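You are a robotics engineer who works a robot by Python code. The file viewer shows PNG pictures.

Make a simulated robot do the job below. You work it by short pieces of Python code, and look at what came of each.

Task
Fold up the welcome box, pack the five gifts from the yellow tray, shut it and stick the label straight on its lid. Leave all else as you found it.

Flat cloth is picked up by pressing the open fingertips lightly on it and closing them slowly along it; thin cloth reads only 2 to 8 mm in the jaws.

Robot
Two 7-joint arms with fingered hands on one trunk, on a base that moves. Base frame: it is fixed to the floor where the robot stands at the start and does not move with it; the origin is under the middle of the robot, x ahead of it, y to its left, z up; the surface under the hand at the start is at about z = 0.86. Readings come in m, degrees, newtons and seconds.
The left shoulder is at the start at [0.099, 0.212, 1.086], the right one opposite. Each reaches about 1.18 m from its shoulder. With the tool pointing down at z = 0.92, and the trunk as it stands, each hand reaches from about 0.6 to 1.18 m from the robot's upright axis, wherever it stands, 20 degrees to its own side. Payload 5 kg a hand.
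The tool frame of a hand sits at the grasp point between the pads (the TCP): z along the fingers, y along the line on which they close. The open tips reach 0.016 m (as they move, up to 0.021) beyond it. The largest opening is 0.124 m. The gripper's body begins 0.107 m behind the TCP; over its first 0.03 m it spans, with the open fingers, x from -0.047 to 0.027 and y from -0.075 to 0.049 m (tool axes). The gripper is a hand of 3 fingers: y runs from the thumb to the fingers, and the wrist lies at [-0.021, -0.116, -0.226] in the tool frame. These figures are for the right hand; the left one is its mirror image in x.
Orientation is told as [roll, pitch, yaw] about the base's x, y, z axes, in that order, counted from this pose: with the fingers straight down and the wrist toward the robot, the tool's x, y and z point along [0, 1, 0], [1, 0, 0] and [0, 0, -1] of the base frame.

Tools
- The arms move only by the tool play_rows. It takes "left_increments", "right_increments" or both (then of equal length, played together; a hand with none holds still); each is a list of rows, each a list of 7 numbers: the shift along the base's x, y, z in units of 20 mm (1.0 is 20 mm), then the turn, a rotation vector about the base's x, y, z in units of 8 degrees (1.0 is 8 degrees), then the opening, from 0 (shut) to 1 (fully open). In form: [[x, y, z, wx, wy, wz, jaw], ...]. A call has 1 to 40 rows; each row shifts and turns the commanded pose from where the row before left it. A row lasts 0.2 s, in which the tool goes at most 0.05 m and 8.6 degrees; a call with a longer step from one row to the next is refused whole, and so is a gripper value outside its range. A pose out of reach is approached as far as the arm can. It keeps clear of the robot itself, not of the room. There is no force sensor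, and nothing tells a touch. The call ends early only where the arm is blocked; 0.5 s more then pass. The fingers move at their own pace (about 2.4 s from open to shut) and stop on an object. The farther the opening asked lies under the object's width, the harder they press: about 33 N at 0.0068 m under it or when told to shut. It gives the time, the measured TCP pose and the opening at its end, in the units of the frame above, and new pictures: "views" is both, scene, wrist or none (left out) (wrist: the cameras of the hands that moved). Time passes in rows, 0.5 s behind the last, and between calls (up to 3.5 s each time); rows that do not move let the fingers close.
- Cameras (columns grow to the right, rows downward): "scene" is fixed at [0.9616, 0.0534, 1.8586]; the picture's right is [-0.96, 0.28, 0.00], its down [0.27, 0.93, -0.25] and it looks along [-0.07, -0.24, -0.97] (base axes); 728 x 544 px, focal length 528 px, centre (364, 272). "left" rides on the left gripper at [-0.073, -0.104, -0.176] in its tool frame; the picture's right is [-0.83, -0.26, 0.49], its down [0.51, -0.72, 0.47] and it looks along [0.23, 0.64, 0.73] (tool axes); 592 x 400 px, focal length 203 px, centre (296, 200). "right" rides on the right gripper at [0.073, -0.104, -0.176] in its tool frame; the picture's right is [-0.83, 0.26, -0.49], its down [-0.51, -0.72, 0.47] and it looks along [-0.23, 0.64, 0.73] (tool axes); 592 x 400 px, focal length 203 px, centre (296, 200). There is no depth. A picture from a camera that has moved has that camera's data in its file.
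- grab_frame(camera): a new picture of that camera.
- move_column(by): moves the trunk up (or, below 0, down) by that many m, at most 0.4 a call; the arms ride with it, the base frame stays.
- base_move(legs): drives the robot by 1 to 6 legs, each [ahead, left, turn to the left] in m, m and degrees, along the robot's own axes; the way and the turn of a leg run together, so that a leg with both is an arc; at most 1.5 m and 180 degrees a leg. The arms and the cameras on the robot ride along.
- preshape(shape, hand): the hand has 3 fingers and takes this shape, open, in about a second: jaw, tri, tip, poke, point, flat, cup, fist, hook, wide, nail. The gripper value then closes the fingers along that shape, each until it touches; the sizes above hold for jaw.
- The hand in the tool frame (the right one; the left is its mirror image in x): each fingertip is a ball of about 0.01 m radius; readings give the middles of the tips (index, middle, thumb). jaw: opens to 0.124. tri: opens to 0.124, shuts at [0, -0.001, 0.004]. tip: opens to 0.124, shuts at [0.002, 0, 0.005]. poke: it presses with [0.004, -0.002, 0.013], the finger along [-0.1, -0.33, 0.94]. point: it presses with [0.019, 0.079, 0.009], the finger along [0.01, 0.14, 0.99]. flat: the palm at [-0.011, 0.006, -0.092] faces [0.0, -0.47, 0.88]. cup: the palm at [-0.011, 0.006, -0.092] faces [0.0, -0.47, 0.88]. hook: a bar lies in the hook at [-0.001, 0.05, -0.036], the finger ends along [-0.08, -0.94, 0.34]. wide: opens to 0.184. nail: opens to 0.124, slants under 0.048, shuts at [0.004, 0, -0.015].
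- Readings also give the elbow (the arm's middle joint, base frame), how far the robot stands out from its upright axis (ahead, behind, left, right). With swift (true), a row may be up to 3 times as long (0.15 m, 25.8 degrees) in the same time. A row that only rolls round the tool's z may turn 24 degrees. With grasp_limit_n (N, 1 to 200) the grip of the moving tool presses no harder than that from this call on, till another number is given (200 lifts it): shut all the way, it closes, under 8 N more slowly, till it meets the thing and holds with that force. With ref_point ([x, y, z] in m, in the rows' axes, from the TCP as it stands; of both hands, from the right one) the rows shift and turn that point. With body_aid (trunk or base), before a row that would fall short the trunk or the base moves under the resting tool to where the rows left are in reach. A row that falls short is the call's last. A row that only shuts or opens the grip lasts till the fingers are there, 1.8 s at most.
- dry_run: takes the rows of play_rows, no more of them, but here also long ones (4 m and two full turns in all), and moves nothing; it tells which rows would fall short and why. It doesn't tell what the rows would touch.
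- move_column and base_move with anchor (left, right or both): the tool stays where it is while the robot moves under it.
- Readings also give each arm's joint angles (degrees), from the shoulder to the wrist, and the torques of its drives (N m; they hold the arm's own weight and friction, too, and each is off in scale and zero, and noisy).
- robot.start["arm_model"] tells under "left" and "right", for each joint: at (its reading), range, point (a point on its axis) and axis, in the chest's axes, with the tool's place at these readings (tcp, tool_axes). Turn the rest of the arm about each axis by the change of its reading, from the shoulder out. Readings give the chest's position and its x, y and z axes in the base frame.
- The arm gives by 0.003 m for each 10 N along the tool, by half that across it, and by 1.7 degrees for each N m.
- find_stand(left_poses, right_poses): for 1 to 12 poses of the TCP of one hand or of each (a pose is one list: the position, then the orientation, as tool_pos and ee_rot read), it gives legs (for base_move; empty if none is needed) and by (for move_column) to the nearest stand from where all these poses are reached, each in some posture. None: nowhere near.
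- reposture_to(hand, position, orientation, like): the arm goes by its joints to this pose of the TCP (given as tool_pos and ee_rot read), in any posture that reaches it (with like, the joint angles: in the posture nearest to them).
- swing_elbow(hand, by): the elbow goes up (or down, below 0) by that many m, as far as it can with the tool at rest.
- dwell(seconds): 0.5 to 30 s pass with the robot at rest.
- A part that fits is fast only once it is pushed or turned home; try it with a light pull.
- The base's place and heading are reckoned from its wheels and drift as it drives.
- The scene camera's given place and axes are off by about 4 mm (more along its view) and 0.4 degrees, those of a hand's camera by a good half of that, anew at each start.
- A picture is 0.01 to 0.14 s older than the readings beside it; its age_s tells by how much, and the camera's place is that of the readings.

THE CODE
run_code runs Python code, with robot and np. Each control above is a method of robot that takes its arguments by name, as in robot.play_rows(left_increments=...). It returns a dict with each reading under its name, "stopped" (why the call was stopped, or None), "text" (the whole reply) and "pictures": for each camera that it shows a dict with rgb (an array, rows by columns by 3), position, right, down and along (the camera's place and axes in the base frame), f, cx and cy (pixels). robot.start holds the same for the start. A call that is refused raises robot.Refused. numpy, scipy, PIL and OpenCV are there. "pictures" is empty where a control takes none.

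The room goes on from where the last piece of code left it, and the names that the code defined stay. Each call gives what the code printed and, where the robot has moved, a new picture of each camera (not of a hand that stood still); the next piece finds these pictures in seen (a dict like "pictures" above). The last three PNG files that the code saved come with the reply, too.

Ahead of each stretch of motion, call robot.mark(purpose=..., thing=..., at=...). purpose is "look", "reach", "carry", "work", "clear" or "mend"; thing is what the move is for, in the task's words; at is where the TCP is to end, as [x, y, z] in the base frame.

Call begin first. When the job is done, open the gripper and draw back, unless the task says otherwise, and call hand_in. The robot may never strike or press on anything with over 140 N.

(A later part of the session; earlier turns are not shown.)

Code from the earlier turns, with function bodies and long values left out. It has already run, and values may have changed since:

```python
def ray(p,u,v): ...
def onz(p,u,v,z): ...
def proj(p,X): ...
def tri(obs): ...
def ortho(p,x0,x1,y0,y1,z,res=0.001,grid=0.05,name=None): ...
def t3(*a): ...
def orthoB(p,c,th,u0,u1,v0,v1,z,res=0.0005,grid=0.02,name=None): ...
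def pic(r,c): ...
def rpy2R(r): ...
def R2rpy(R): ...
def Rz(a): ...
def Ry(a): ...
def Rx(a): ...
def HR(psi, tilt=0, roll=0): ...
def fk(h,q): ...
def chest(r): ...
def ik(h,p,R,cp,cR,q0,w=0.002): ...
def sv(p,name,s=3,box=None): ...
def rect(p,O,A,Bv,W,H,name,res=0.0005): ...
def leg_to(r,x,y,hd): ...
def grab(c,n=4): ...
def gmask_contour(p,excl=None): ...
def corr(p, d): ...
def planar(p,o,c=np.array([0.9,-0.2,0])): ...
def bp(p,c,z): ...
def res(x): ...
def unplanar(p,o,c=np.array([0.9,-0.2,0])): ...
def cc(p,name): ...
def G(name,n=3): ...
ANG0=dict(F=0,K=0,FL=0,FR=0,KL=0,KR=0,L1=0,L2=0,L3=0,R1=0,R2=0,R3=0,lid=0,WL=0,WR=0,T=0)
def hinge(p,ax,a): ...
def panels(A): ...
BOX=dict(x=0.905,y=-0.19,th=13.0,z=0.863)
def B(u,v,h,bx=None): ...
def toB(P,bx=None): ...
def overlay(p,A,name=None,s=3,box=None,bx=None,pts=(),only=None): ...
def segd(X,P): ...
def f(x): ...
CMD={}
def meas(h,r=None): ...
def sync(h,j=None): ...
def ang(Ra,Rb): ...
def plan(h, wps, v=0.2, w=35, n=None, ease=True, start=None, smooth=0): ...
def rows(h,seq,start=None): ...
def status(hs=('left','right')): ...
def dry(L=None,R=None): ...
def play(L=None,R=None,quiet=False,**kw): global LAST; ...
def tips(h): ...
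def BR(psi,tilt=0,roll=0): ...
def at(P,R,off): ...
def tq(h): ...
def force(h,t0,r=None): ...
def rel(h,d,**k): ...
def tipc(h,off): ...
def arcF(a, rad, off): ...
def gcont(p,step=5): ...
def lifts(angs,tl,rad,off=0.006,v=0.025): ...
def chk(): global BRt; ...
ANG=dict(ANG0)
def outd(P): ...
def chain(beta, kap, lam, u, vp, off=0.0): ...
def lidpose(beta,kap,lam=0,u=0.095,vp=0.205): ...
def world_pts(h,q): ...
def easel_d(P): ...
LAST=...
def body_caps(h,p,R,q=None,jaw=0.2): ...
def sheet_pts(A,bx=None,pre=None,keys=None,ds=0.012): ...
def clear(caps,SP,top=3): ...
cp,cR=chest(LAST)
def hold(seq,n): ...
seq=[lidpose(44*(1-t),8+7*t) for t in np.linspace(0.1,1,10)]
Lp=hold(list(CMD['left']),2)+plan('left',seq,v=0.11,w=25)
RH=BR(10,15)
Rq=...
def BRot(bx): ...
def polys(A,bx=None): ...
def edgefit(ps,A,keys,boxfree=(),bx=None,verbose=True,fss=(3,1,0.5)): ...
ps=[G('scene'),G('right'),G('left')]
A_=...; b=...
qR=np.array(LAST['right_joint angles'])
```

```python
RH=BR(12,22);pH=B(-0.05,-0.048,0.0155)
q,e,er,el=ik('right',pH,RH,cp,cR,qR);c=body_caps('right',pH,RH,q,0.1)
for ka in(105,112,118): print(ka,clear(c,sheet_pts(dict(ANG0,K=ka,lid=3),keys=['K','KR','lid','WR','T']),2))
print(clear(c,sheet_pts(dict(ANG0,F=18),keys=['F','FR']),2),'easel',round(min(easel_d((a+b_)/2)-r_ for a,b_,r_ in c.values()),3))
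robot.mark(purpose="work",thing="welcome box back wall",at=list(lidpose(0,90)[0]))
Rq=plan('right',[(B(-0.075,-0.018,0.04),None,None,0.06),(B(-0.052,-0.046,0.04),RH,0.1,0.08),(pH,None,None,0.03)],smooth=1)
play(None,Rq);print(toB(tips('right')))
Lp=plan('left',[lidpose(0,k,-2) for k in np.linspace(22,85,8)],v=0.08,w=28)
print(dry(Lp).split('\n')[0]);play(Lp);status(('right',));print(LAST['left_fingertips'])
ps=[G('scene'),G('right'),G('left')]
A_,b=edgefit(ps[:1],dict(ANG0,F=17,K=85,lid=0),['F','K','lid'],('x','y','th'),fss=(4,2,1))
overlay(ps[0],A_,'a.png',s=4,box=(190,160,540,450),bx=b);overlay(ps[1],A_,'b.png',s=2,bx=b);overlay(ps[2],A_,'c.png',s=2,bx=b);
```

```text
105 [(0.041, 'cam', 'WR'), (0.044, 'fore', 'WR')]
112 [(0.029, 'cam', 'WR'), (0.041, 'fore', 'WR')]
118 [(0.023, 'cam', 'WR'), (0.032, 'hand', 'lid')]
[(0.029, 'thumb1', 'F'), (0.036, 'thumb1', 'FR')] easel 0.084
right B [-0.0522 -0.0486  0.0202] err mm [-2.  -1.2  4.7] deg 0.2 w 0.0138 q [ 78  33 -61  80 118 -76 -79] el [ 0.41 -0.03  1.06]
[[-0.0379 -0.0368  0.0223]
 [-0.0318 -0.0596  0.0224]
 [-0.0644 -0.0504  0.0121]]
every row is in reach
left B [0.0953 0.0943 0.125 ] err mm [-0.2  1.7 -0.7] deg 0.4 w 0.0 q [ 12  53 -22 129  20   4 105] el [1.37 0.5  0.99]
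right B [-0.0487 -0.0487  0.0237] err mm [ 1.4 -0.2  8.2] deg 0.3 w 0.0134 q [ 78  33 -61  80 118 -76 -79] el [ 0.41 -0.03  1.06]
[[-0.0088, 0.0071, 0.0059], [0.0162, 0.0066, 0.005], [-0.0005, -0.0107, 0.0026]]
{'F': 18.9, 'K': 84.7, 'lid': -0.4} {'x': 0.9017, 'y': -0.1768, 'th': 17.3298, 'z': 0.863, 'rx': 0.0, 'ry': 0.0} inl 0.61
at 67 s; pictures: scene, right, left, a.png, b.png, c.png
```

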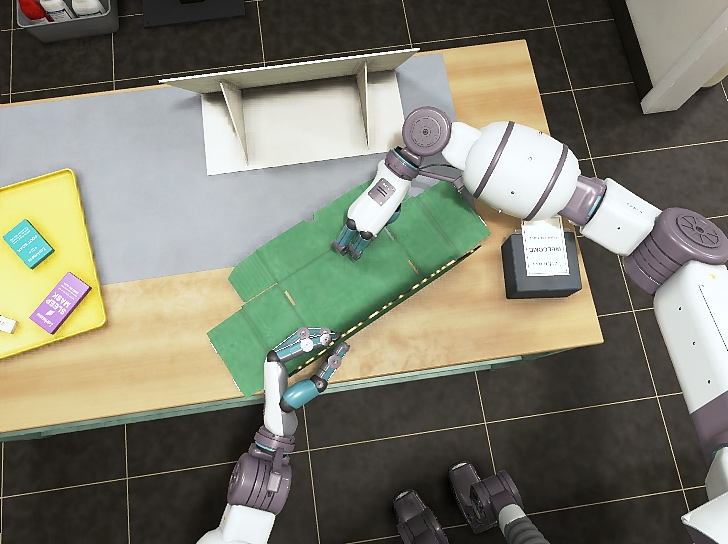

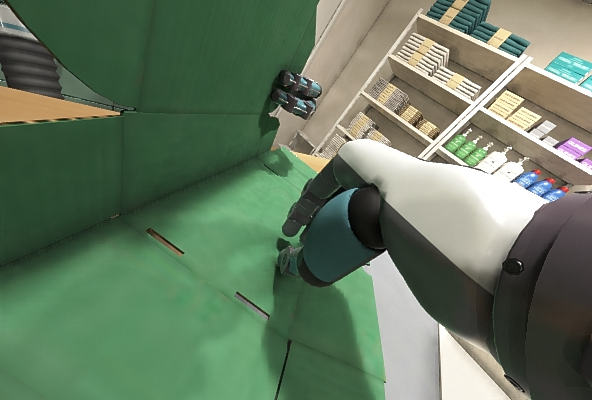

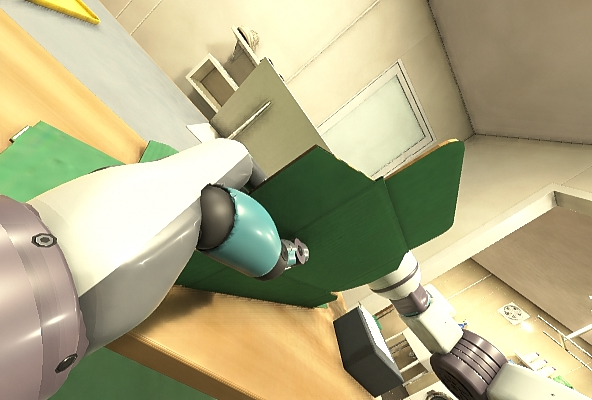

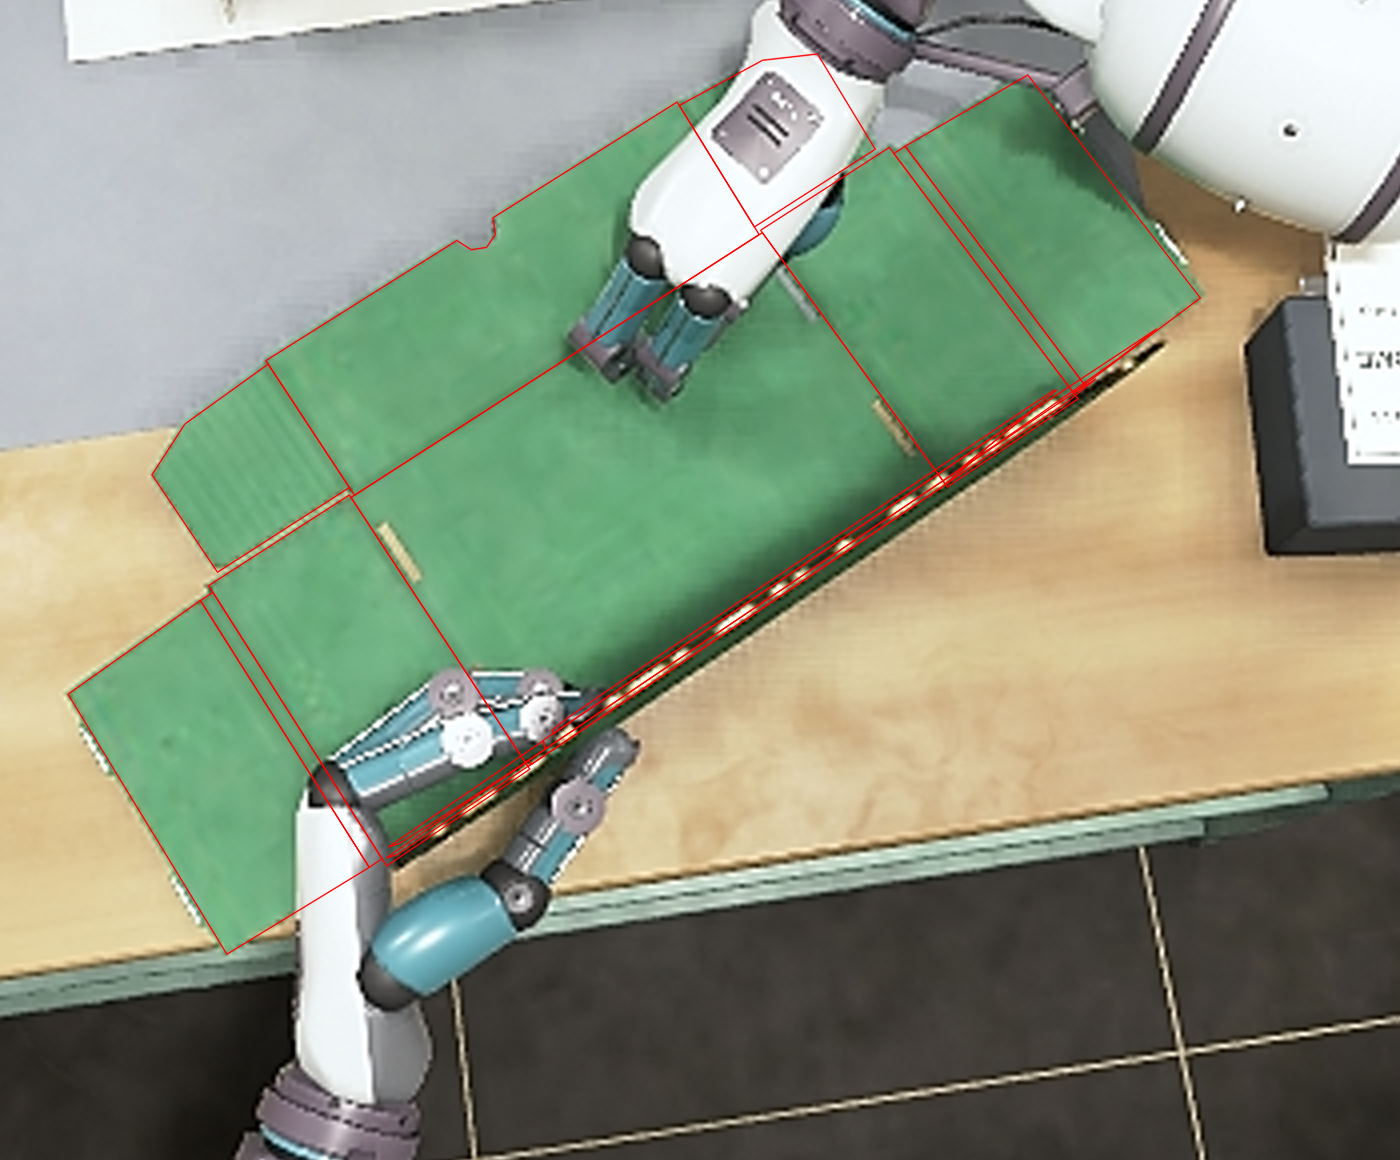

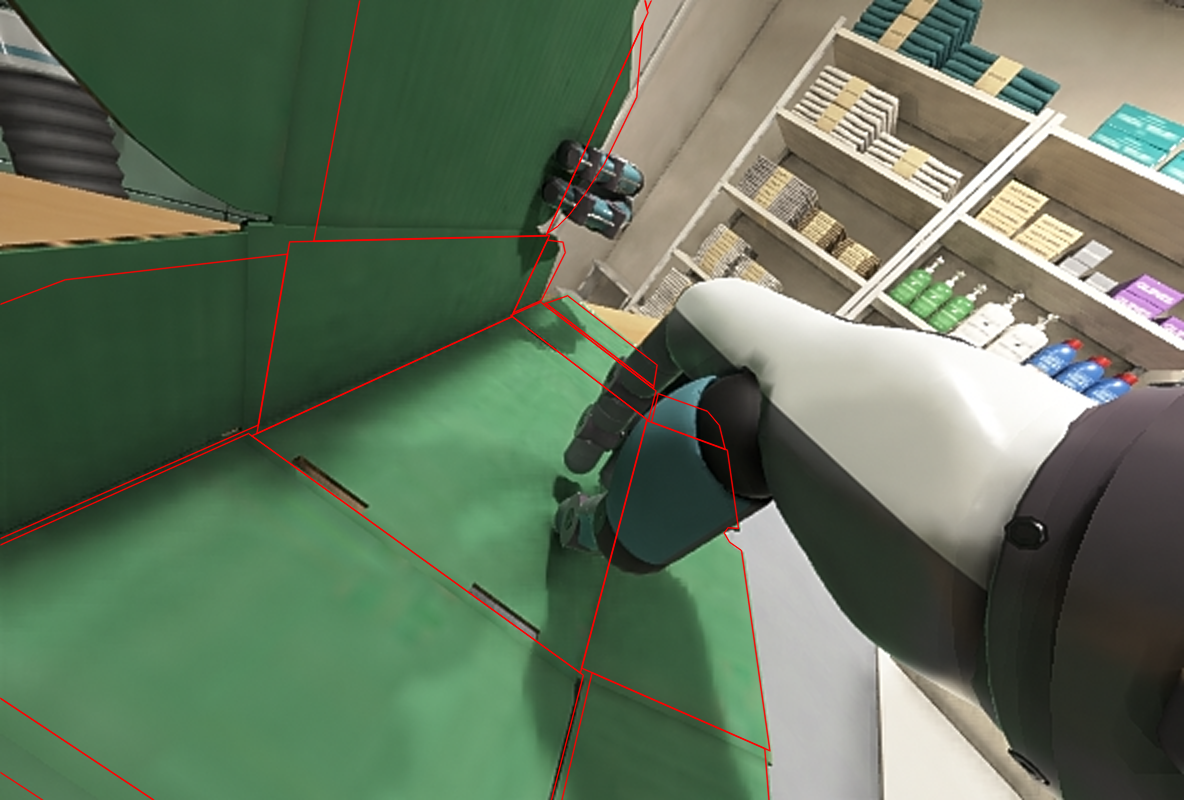

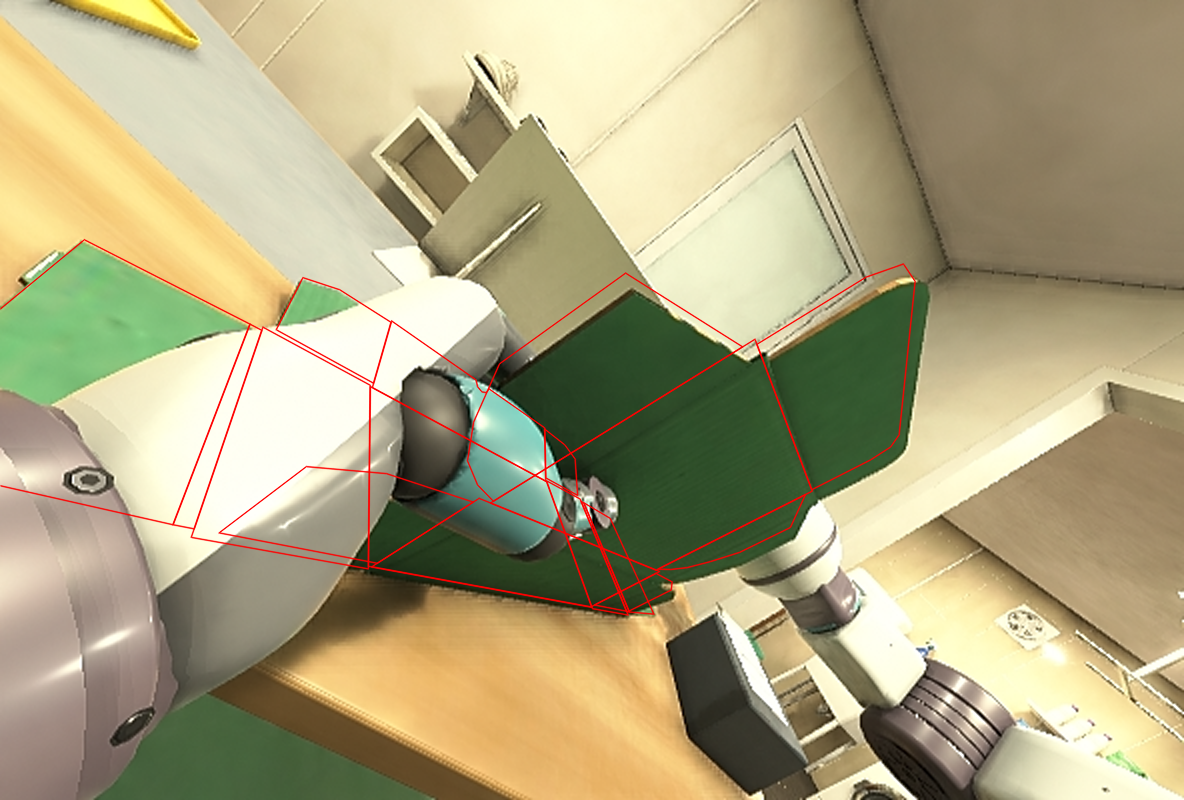

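```python
print(LAST['right_fingertips'],toB(tips('right')),LAST['right_joint torques'],LAST['chest position'],LAST['chest axes'])
A_,b2=edgefit(ps[1:2],dict(ANG0,F=18,K=78,lid=6),['F','K','lid'],('x','y','th','z'),bx=dict(b,x=0.898),fss=(6,3,1))
overlay(ps[1],A_,'b.png',s=3,bx=b2);
```

```text
[[0.0086, 0.0161, 0.0042], [-0.015, 0.0173, 0.0046], [0.0002, -0.0168, 0.0039]] [[-0.0343 -0.0368  0.0258]
 [-0.0282 -0.0597  0.026 ]
 [-0.0626 -0.0514  0.0138]] [29.86, 8.66, 11.12, 3.67, -1.14, -0.48, 0.21] [0.7935, 0.4059, 1.2927] [[0.1337, -0.9109, -0.3904], [0.9894, 0.1454, -0.0004], [0.0571, -0.3862, 0.9206]]
{'F': 22.9, 'K': 71.1, 'lid': 20.4} {'x': 0.9042, 'y': -0.1735, 'th': 18.2808, 'z': 0.8613, 'rx': 0.0, 'ry': 0.0} inl 0.38
at 67 s; pictures: b.png
```

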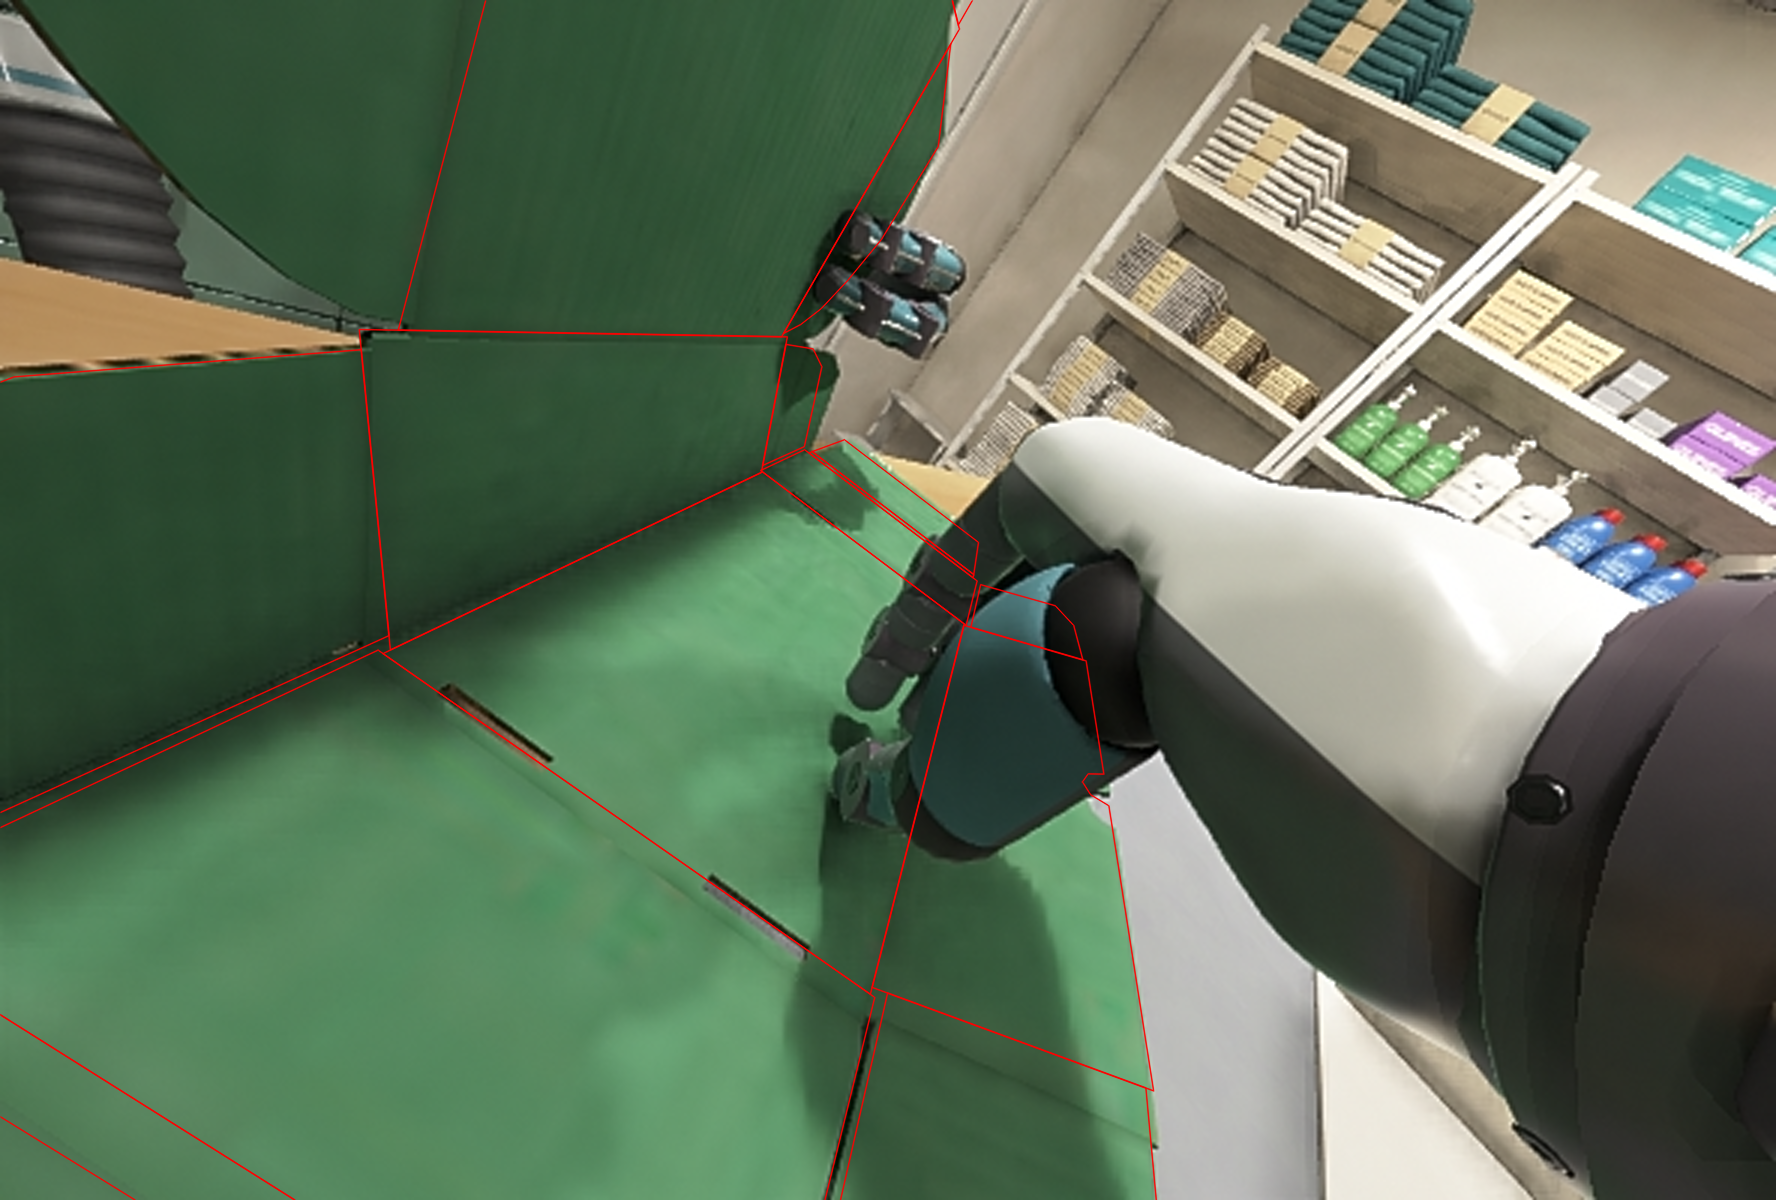

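```python
t_=tq('right');print(LAST['right_tool_pos'])
play(None,rel('right',[0,0,-0.003],n=1));print(LAST['right_tool_pos'],LAST['right_fingertips'],toB(tips('right')),LAST['right_joint torques'],force('right',t_))
```

```text
[0.8673, -0.2361, 0.8867]
right B [-0.0501 -0.0491  0.0222] err mm [ 0.2 -1.   9.7] deg 0.4 w 0.014 q [ 78  33 -61  80 118 -76 -80] el [ 0.41 -0.03  1.05]
[0.8661, -0.2369, 0.8852] [[0.0086, 0.0161, 0.0042], [-0.015, 0.0173, 0.0046], [0.0002, -0.0164, 0.0024]] [[-0.0357 -0.0372  0.0243]
 [-0.0296 -0.0601  0.0245]
 [-0.0641 -0.0519  0.0139]] [26.88, 7.71, 9.28, 2.66, -1.58, -0.63, 0.17] [-1.817   0.0292  4.628 ]
at 68 s; pictures: scene
```

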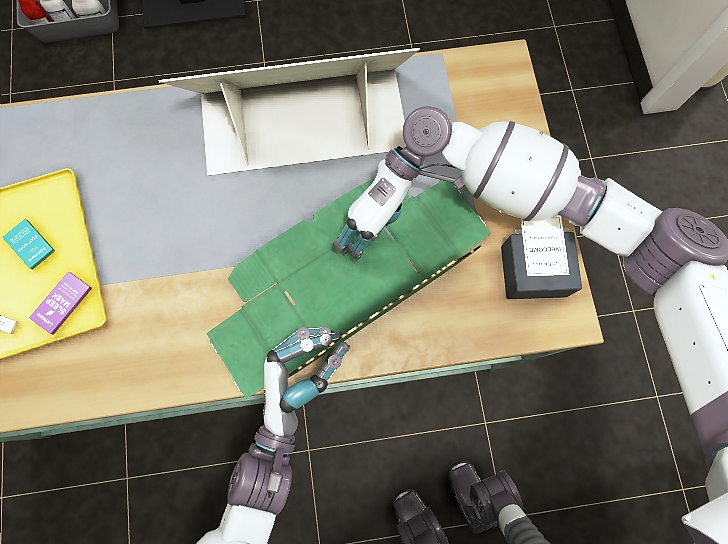

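```python
BOX.update(x=0.900,y=-0.175,th=17.5)
robot.mark(purpose="work",thing="welcome box back wall",at=list(lidpose(0,122,-5)[0]))
Lp=plan('left',[lidpose(0,k,l) for k,l in zip(np.linspace(92,122,5),np.linspace(-3,-5,5))],v=0.08,w=25)
print(dry(Lp).split('\n')[0]);play(Lp);status(('right',));print(LAST['left_fingertips'])
ps=[G('scene'),G('right'),G('left')]
overlay(ps[0],dict(ANG0,F=18,K=115,lid=5),'a.png',s=4,box=(190,160,540,450));overlay(ps[1],dict(ANG0,F=18,K=115,lid=5),'b.png',s=2);overlay(ps[2],dict(ANG0,F=18,K=115,lid=5),'c.png',s=2);
```

```text
every row is in reach
left B [0.094  0.0186 0.1116] err mm [-1.6  1.8  1.6] deg 0.1 w 0.0 q [ 38  64 -43 125  46 -12 121] el [1.43 0.39 1.07]
right B [-0.0509 -0.049   0.0219] err mm [ 0.3 -1.1  9.4] deg 0.4 w 0.0147 q [ 78  33 -61  79 118 -76 -80] el [ 0.41 -0.03  1.06]
[[-0.0088, 0.0071, 0.0059], [0.0162, 0.0066, 0.005], [-0.0005, -0.0107, 0.0026]]
at 70 s; pictures: scene, left, a.png, b.png, c.png
```

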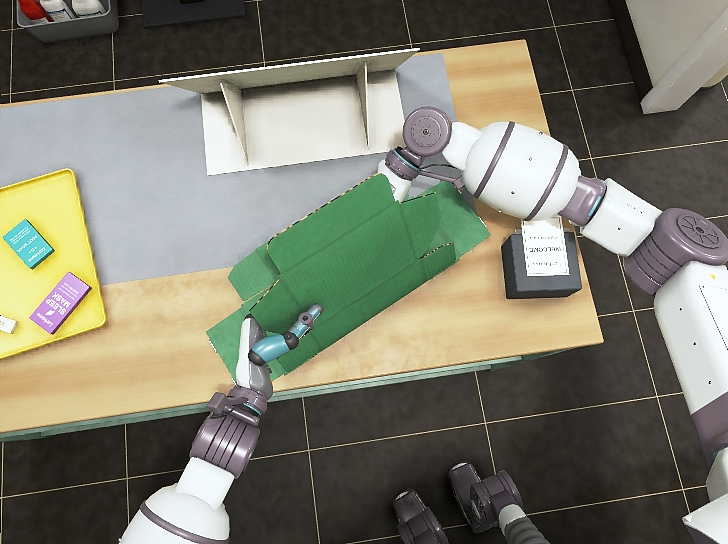

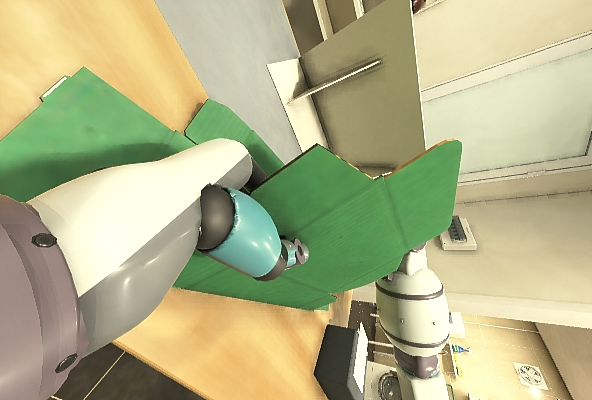

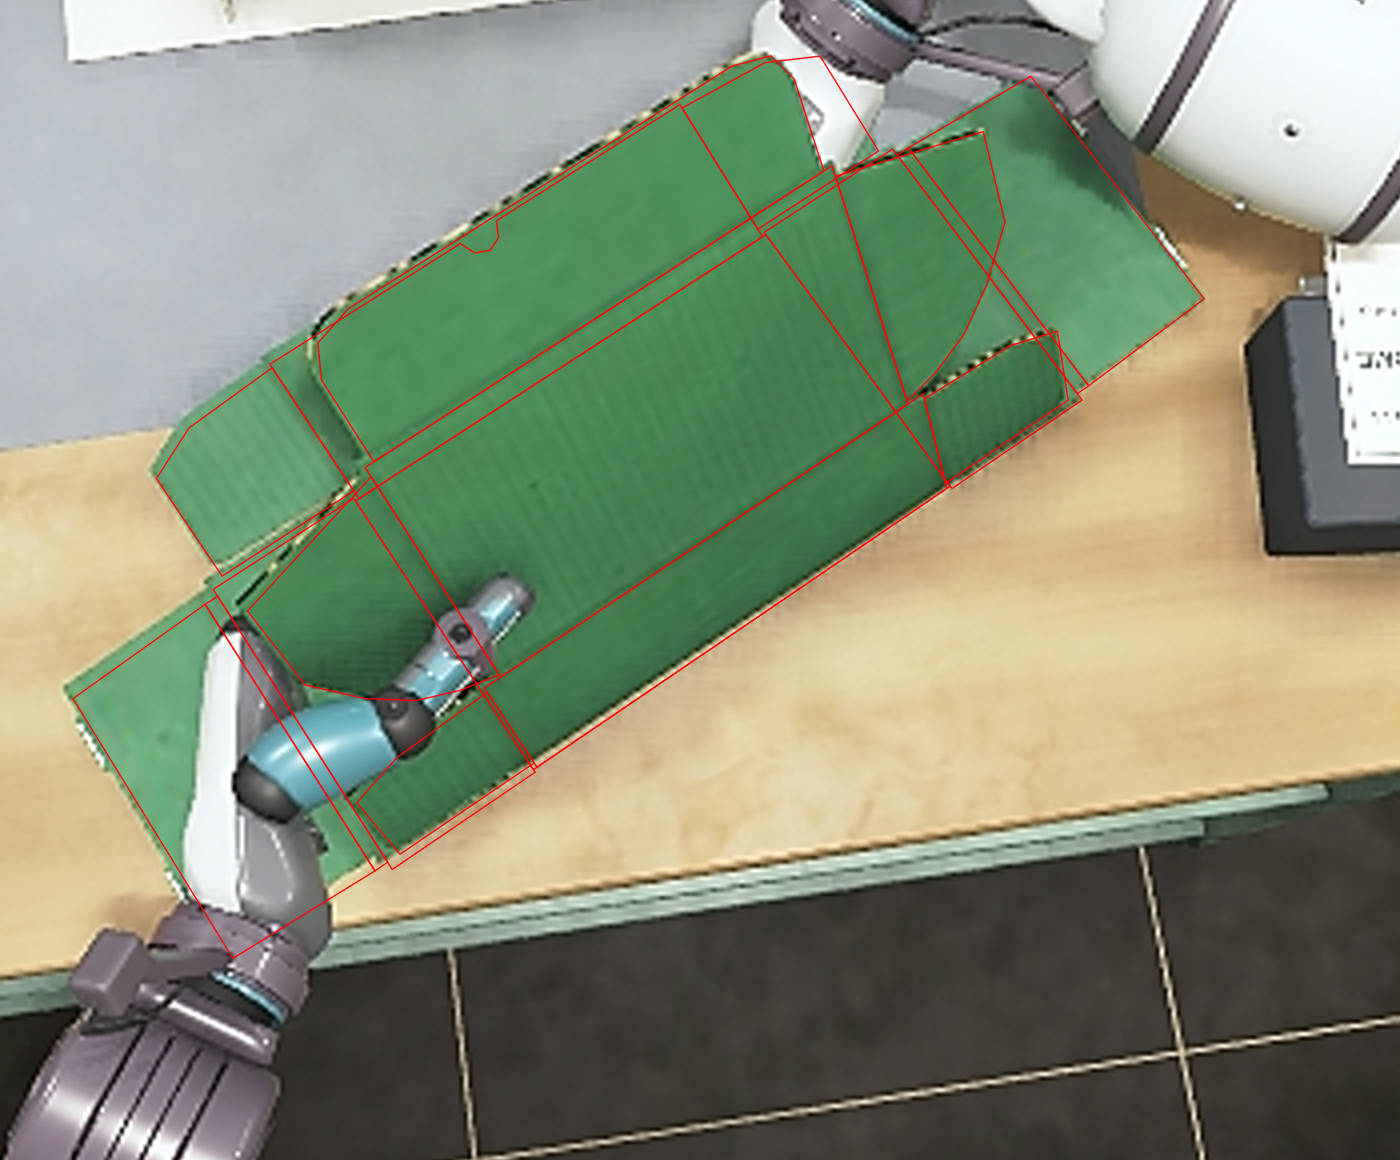

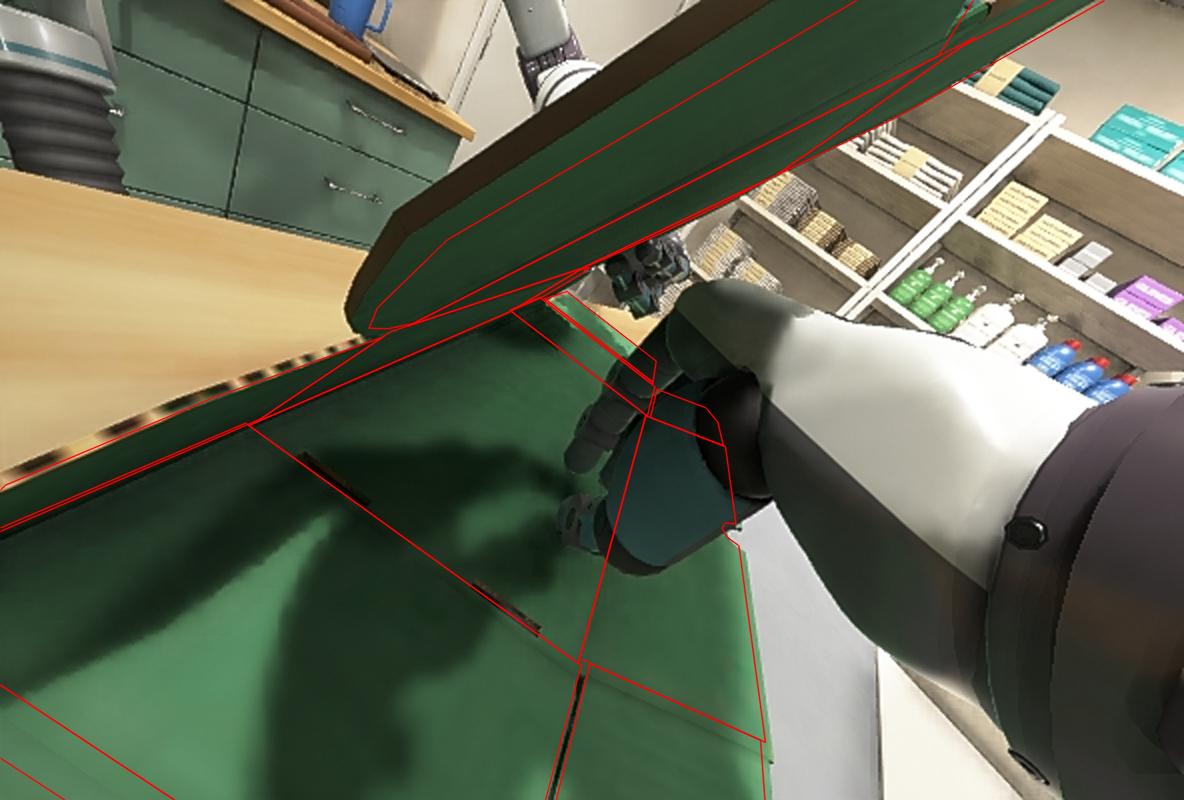

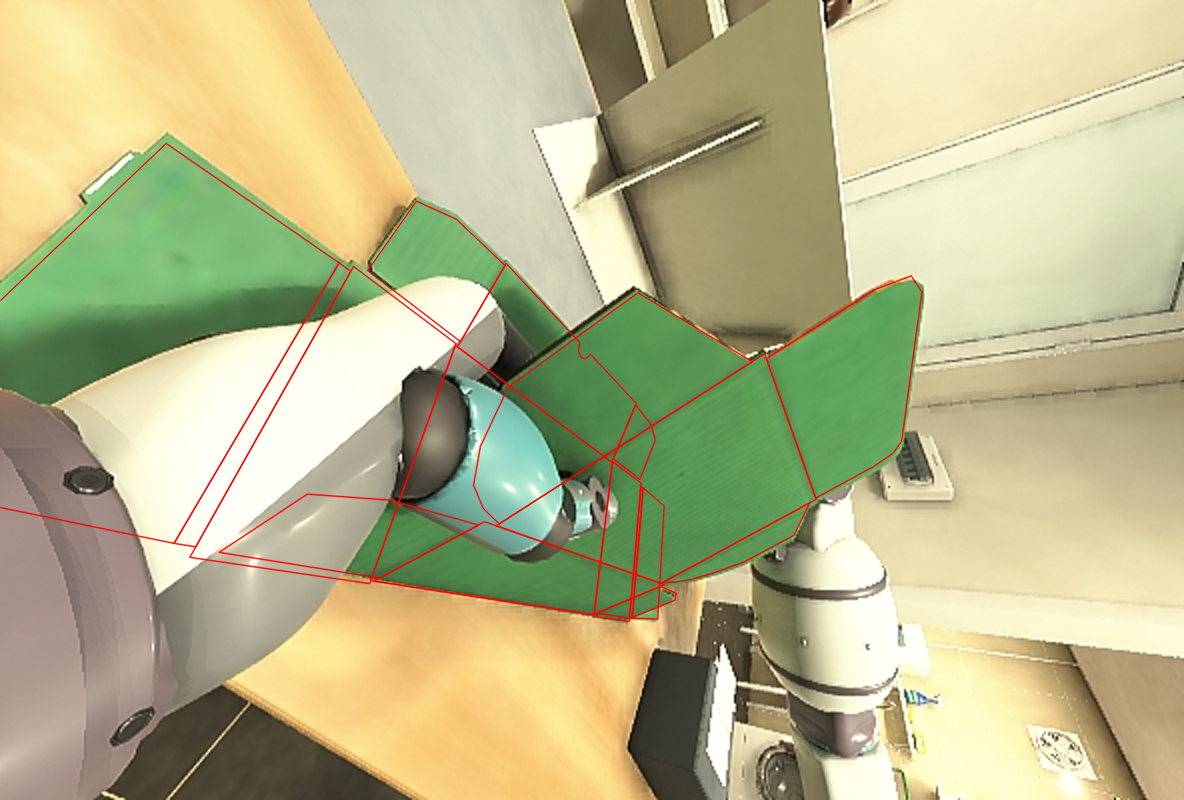

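```python
robot.mark(purpose="clear",thing="welcome box back wall",at=list(lidpose(0,85)[0]))
seq=[(*lidpose(0,k,0),j) for k,j in((116,0.12),(105,0.3),(95,0.45),(85,0.6))]
play(plan('left',seq,v=0.07,w=25),grasp_limit_n=200)
ps=[G('scene'),G('right'),G('left')]
A_,b=edgefit([ps[0],ps[2]],dict(ANG0,F=18,K=80,lid=0),['F','K','lid'],('x','y','th'),fss=(8,4,2,1))
overlay(ps[0],A_,'a.png',s=4,box=(190,160,540,450),bx=b);overlay(ps[1],A_,'b.png',s=2,bx=b);overlay(ps[2],A_,'c.png',s=2,bx=b);
```

```text
left B [0.0927 0.091  0.1274] err mm [-2.2 -0.7  1.5] deg 0.2 w 0.0736 q [ 12  53 -22 129  20   2 107] el [1.37 0.49 0.98]
{'F': 16.3, 'K': 73.6, 'lid': 0.0} {'x': 0.9025, 'y': -0.178, 'th': 16.8837, 'z': 0.863, 'rx': 0.0, 'ry': 0.0} inl 0.38
at 73 s; pictures: scene, left, a.png, b.png, c.png
```

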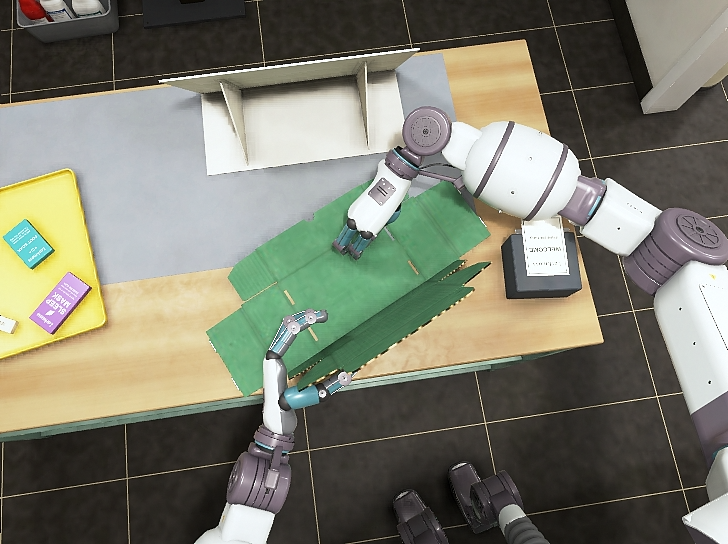

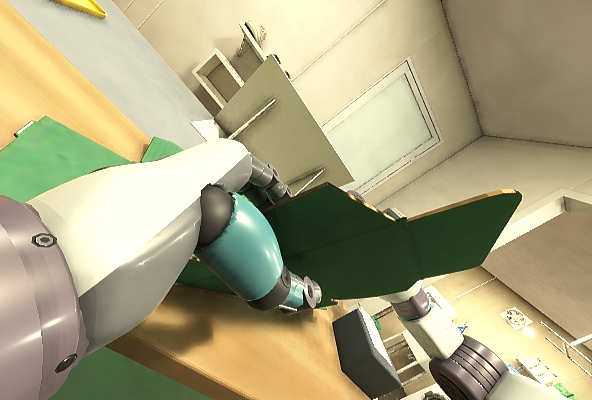

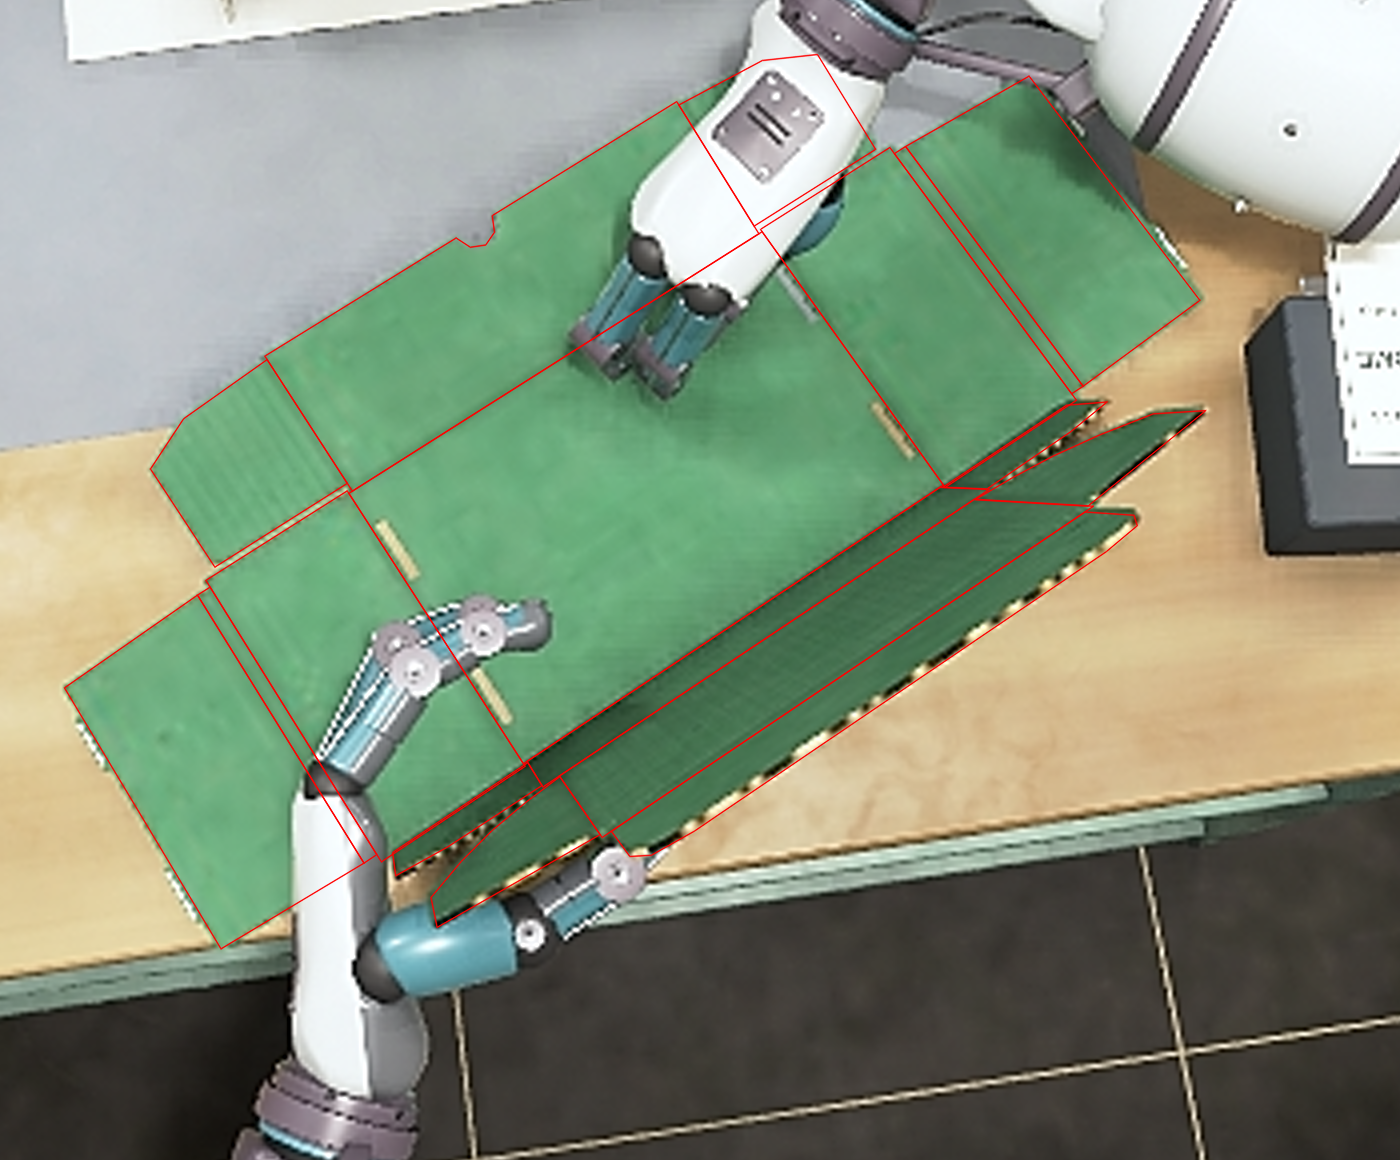

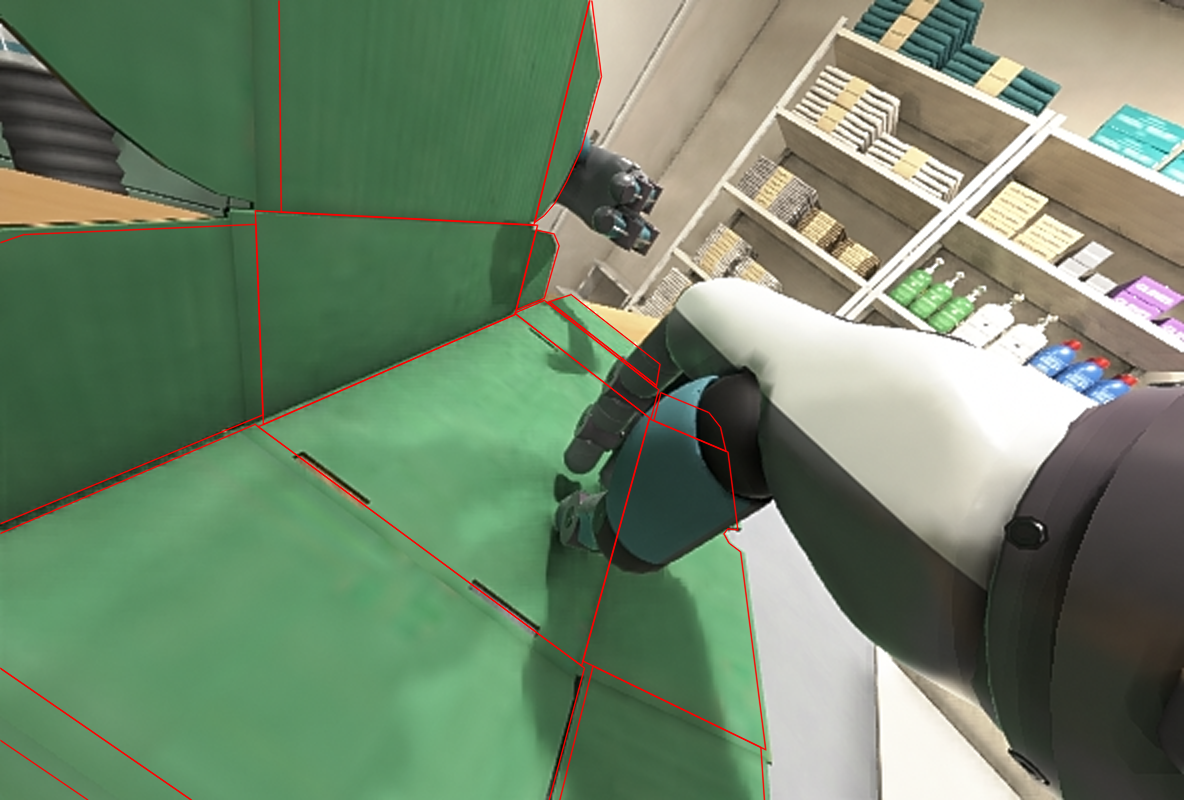

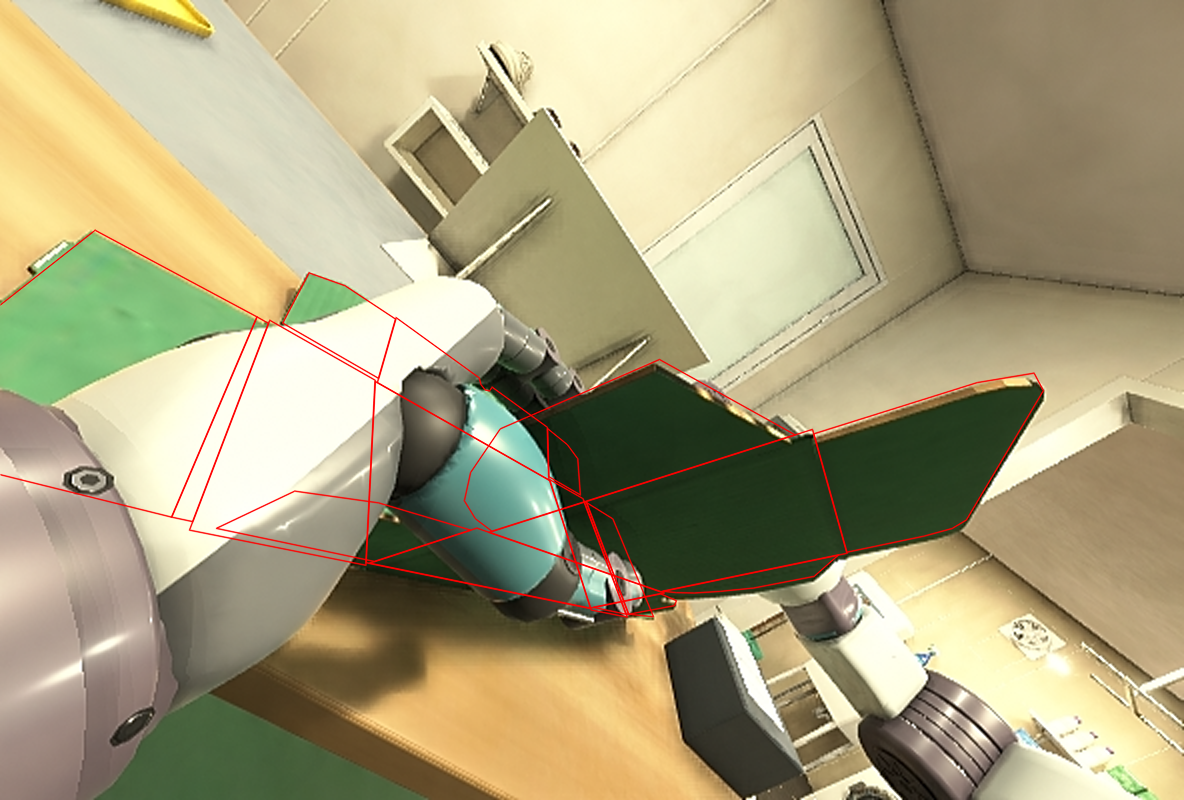

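```python
BOX.update(x=b['x']-.001,y=b['y'],th=b['th']);ANG.update(A_)
for px in[(420,910),(470,900),(520,895),(560,870),(618,845),(660,845)]:
    print(px,toB(onz(ps[0],190+px[0]/4,160+px[1]/4,0.863+0.127)))
print(toB(tips('left')),LAST['left_fingertips'])
sv(ps[2],'a.png',6,(200,180,360,330))
```

```text
(420, 910) [0.1884 0.1199 0.127 ]
(470, 900) [0.1695 0.1278 0.127 ]
(520, 895) [0.1516 0.1374 0.127 ]
(560, 870) [0.1327 0.1381 0.127 ]
(618, 845) [0.1076 0.1428 0.127 ]
(660, 845) [0.0934 0.1523 0.127 ]
[[0.0867 0.0493 0.1388]
 [0.0868 0.0473 0.1167]
 [0.0875 0.1452 0.1233]] [[-0.0075, 0.0468, 0.0049], [0.0147, 0.0469, 0.0052], [-0.0002, -0.05, 0.0029]]
at 73 s; pictures: a.png
```

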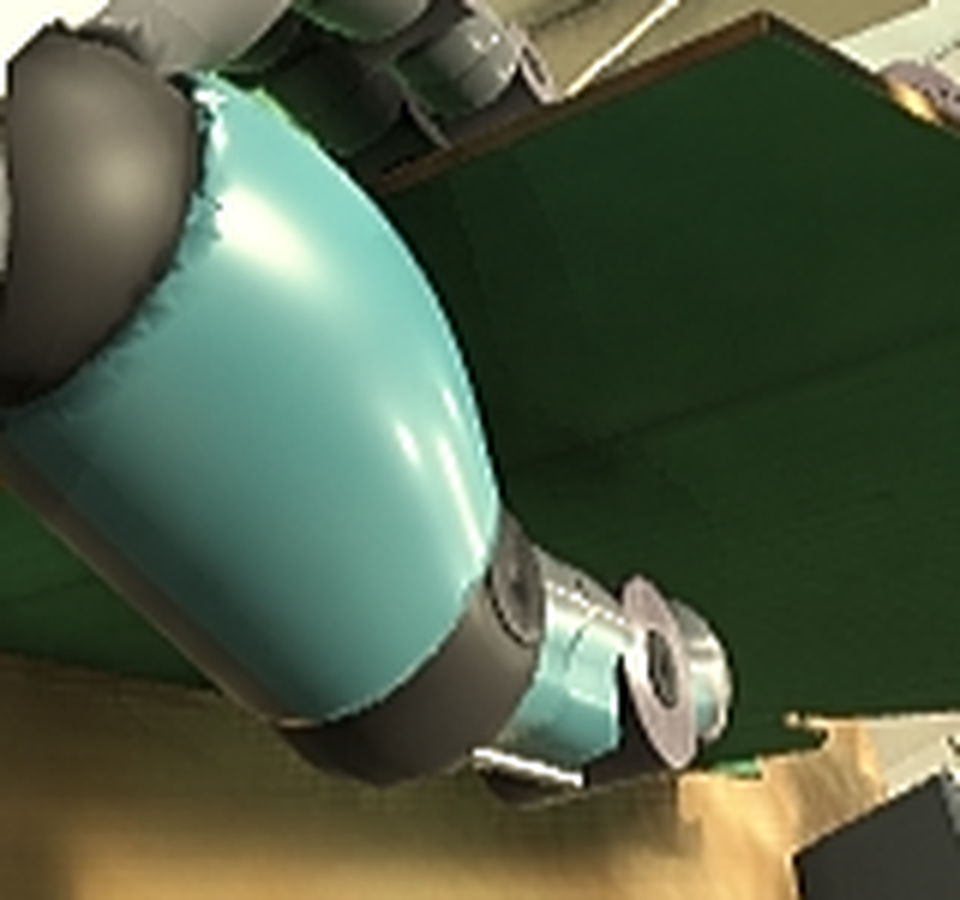

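```python
robot.mark(purpose="carry",thing="welcome box",at=list(lidpose(0,74)[0]+[0.05,0.047,0]))
play(plan('left',[(*lidpose(0,76,0),0.25),(*lidpose(0,76,0),0.0)],v=0.06),grasp_limit_n=20)
OLD=dict(BOX);BOX.update(x=BOX['x']+0.05,y=BOX['y']+0.047)
Lp=hold(list(CMD['left']),3)+plan('left',[lidpose(0,76,0)],v=0.07)
RH=BR(10,8)
Rq=plan('right',[(CMD['right'][0]+[0,0,0.05],None,None,0.09),(B(-0.24,-0.035,0.07),RH,None,0.1),(B(-0.24,-0.035,0.03),None,None,0.07),(B(-0.24,-0.035,0.009),None,None,0.03)],smooth=1)
print(len(Lp),len(Rq),dry(Lp,Rq).split('\n')[0])
play(Lp,Rq);print(toB(tips('right')),LAST['right_joint torques'])
ps=[G('scene'),G('right'),G('left')]
A_,b=edgefit([ps[0],ps[2]],dict(ANG,K=76),['F','K','lid'],('x','y','th'),fss=(8,4,2,1))
overlay(ps[0],A_,'a.png',s=4,box=(160,160,540,450),bx=b);
```

```text
left B [0.0936 0.1119 0.1225] err mm [-1.7  0.8  0.1] deg 0.4 w 0.0067 q [ 10  52 -21 128  16   9 101] el [1.37 0.51 0.98]
10 18 every row is in reach
left B [0.0948 0.1109 0.1218] err mm [-0.3  0.2 -0.6] deg 0.3 w 0.0027 q [ -3  57 -11 129  17  17 102] el [1.38 0.56 1.03]
right B [-0.2416 -0.0359  0.0175] err mm [-1.2 -1.3  8.5] deg 0.9 w 0.0135 q [ 79  46 -64  90 110 -76 -75] el [0.31 0.01 1.1 ]
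[[-0.2268 -0.0246  0.0153]
 [-0.2215 -0.0476  0.0152]
 [-0.2559 -0.0388  0.0128]] [23.7, 8.17, 9.85, 3.58, -0.49, 0.23, 0.18]
{'F': 21.7, 'K': 69.1, 'lid': 3.9} {'x': 0.9437, 'y': -0.135, 'th': 13.0843, 'z': 0.863, 'rx': 0.0, 'ry': 0.0} inl 0.45
at 81 s; pictures: scene, right, left, a.png
```

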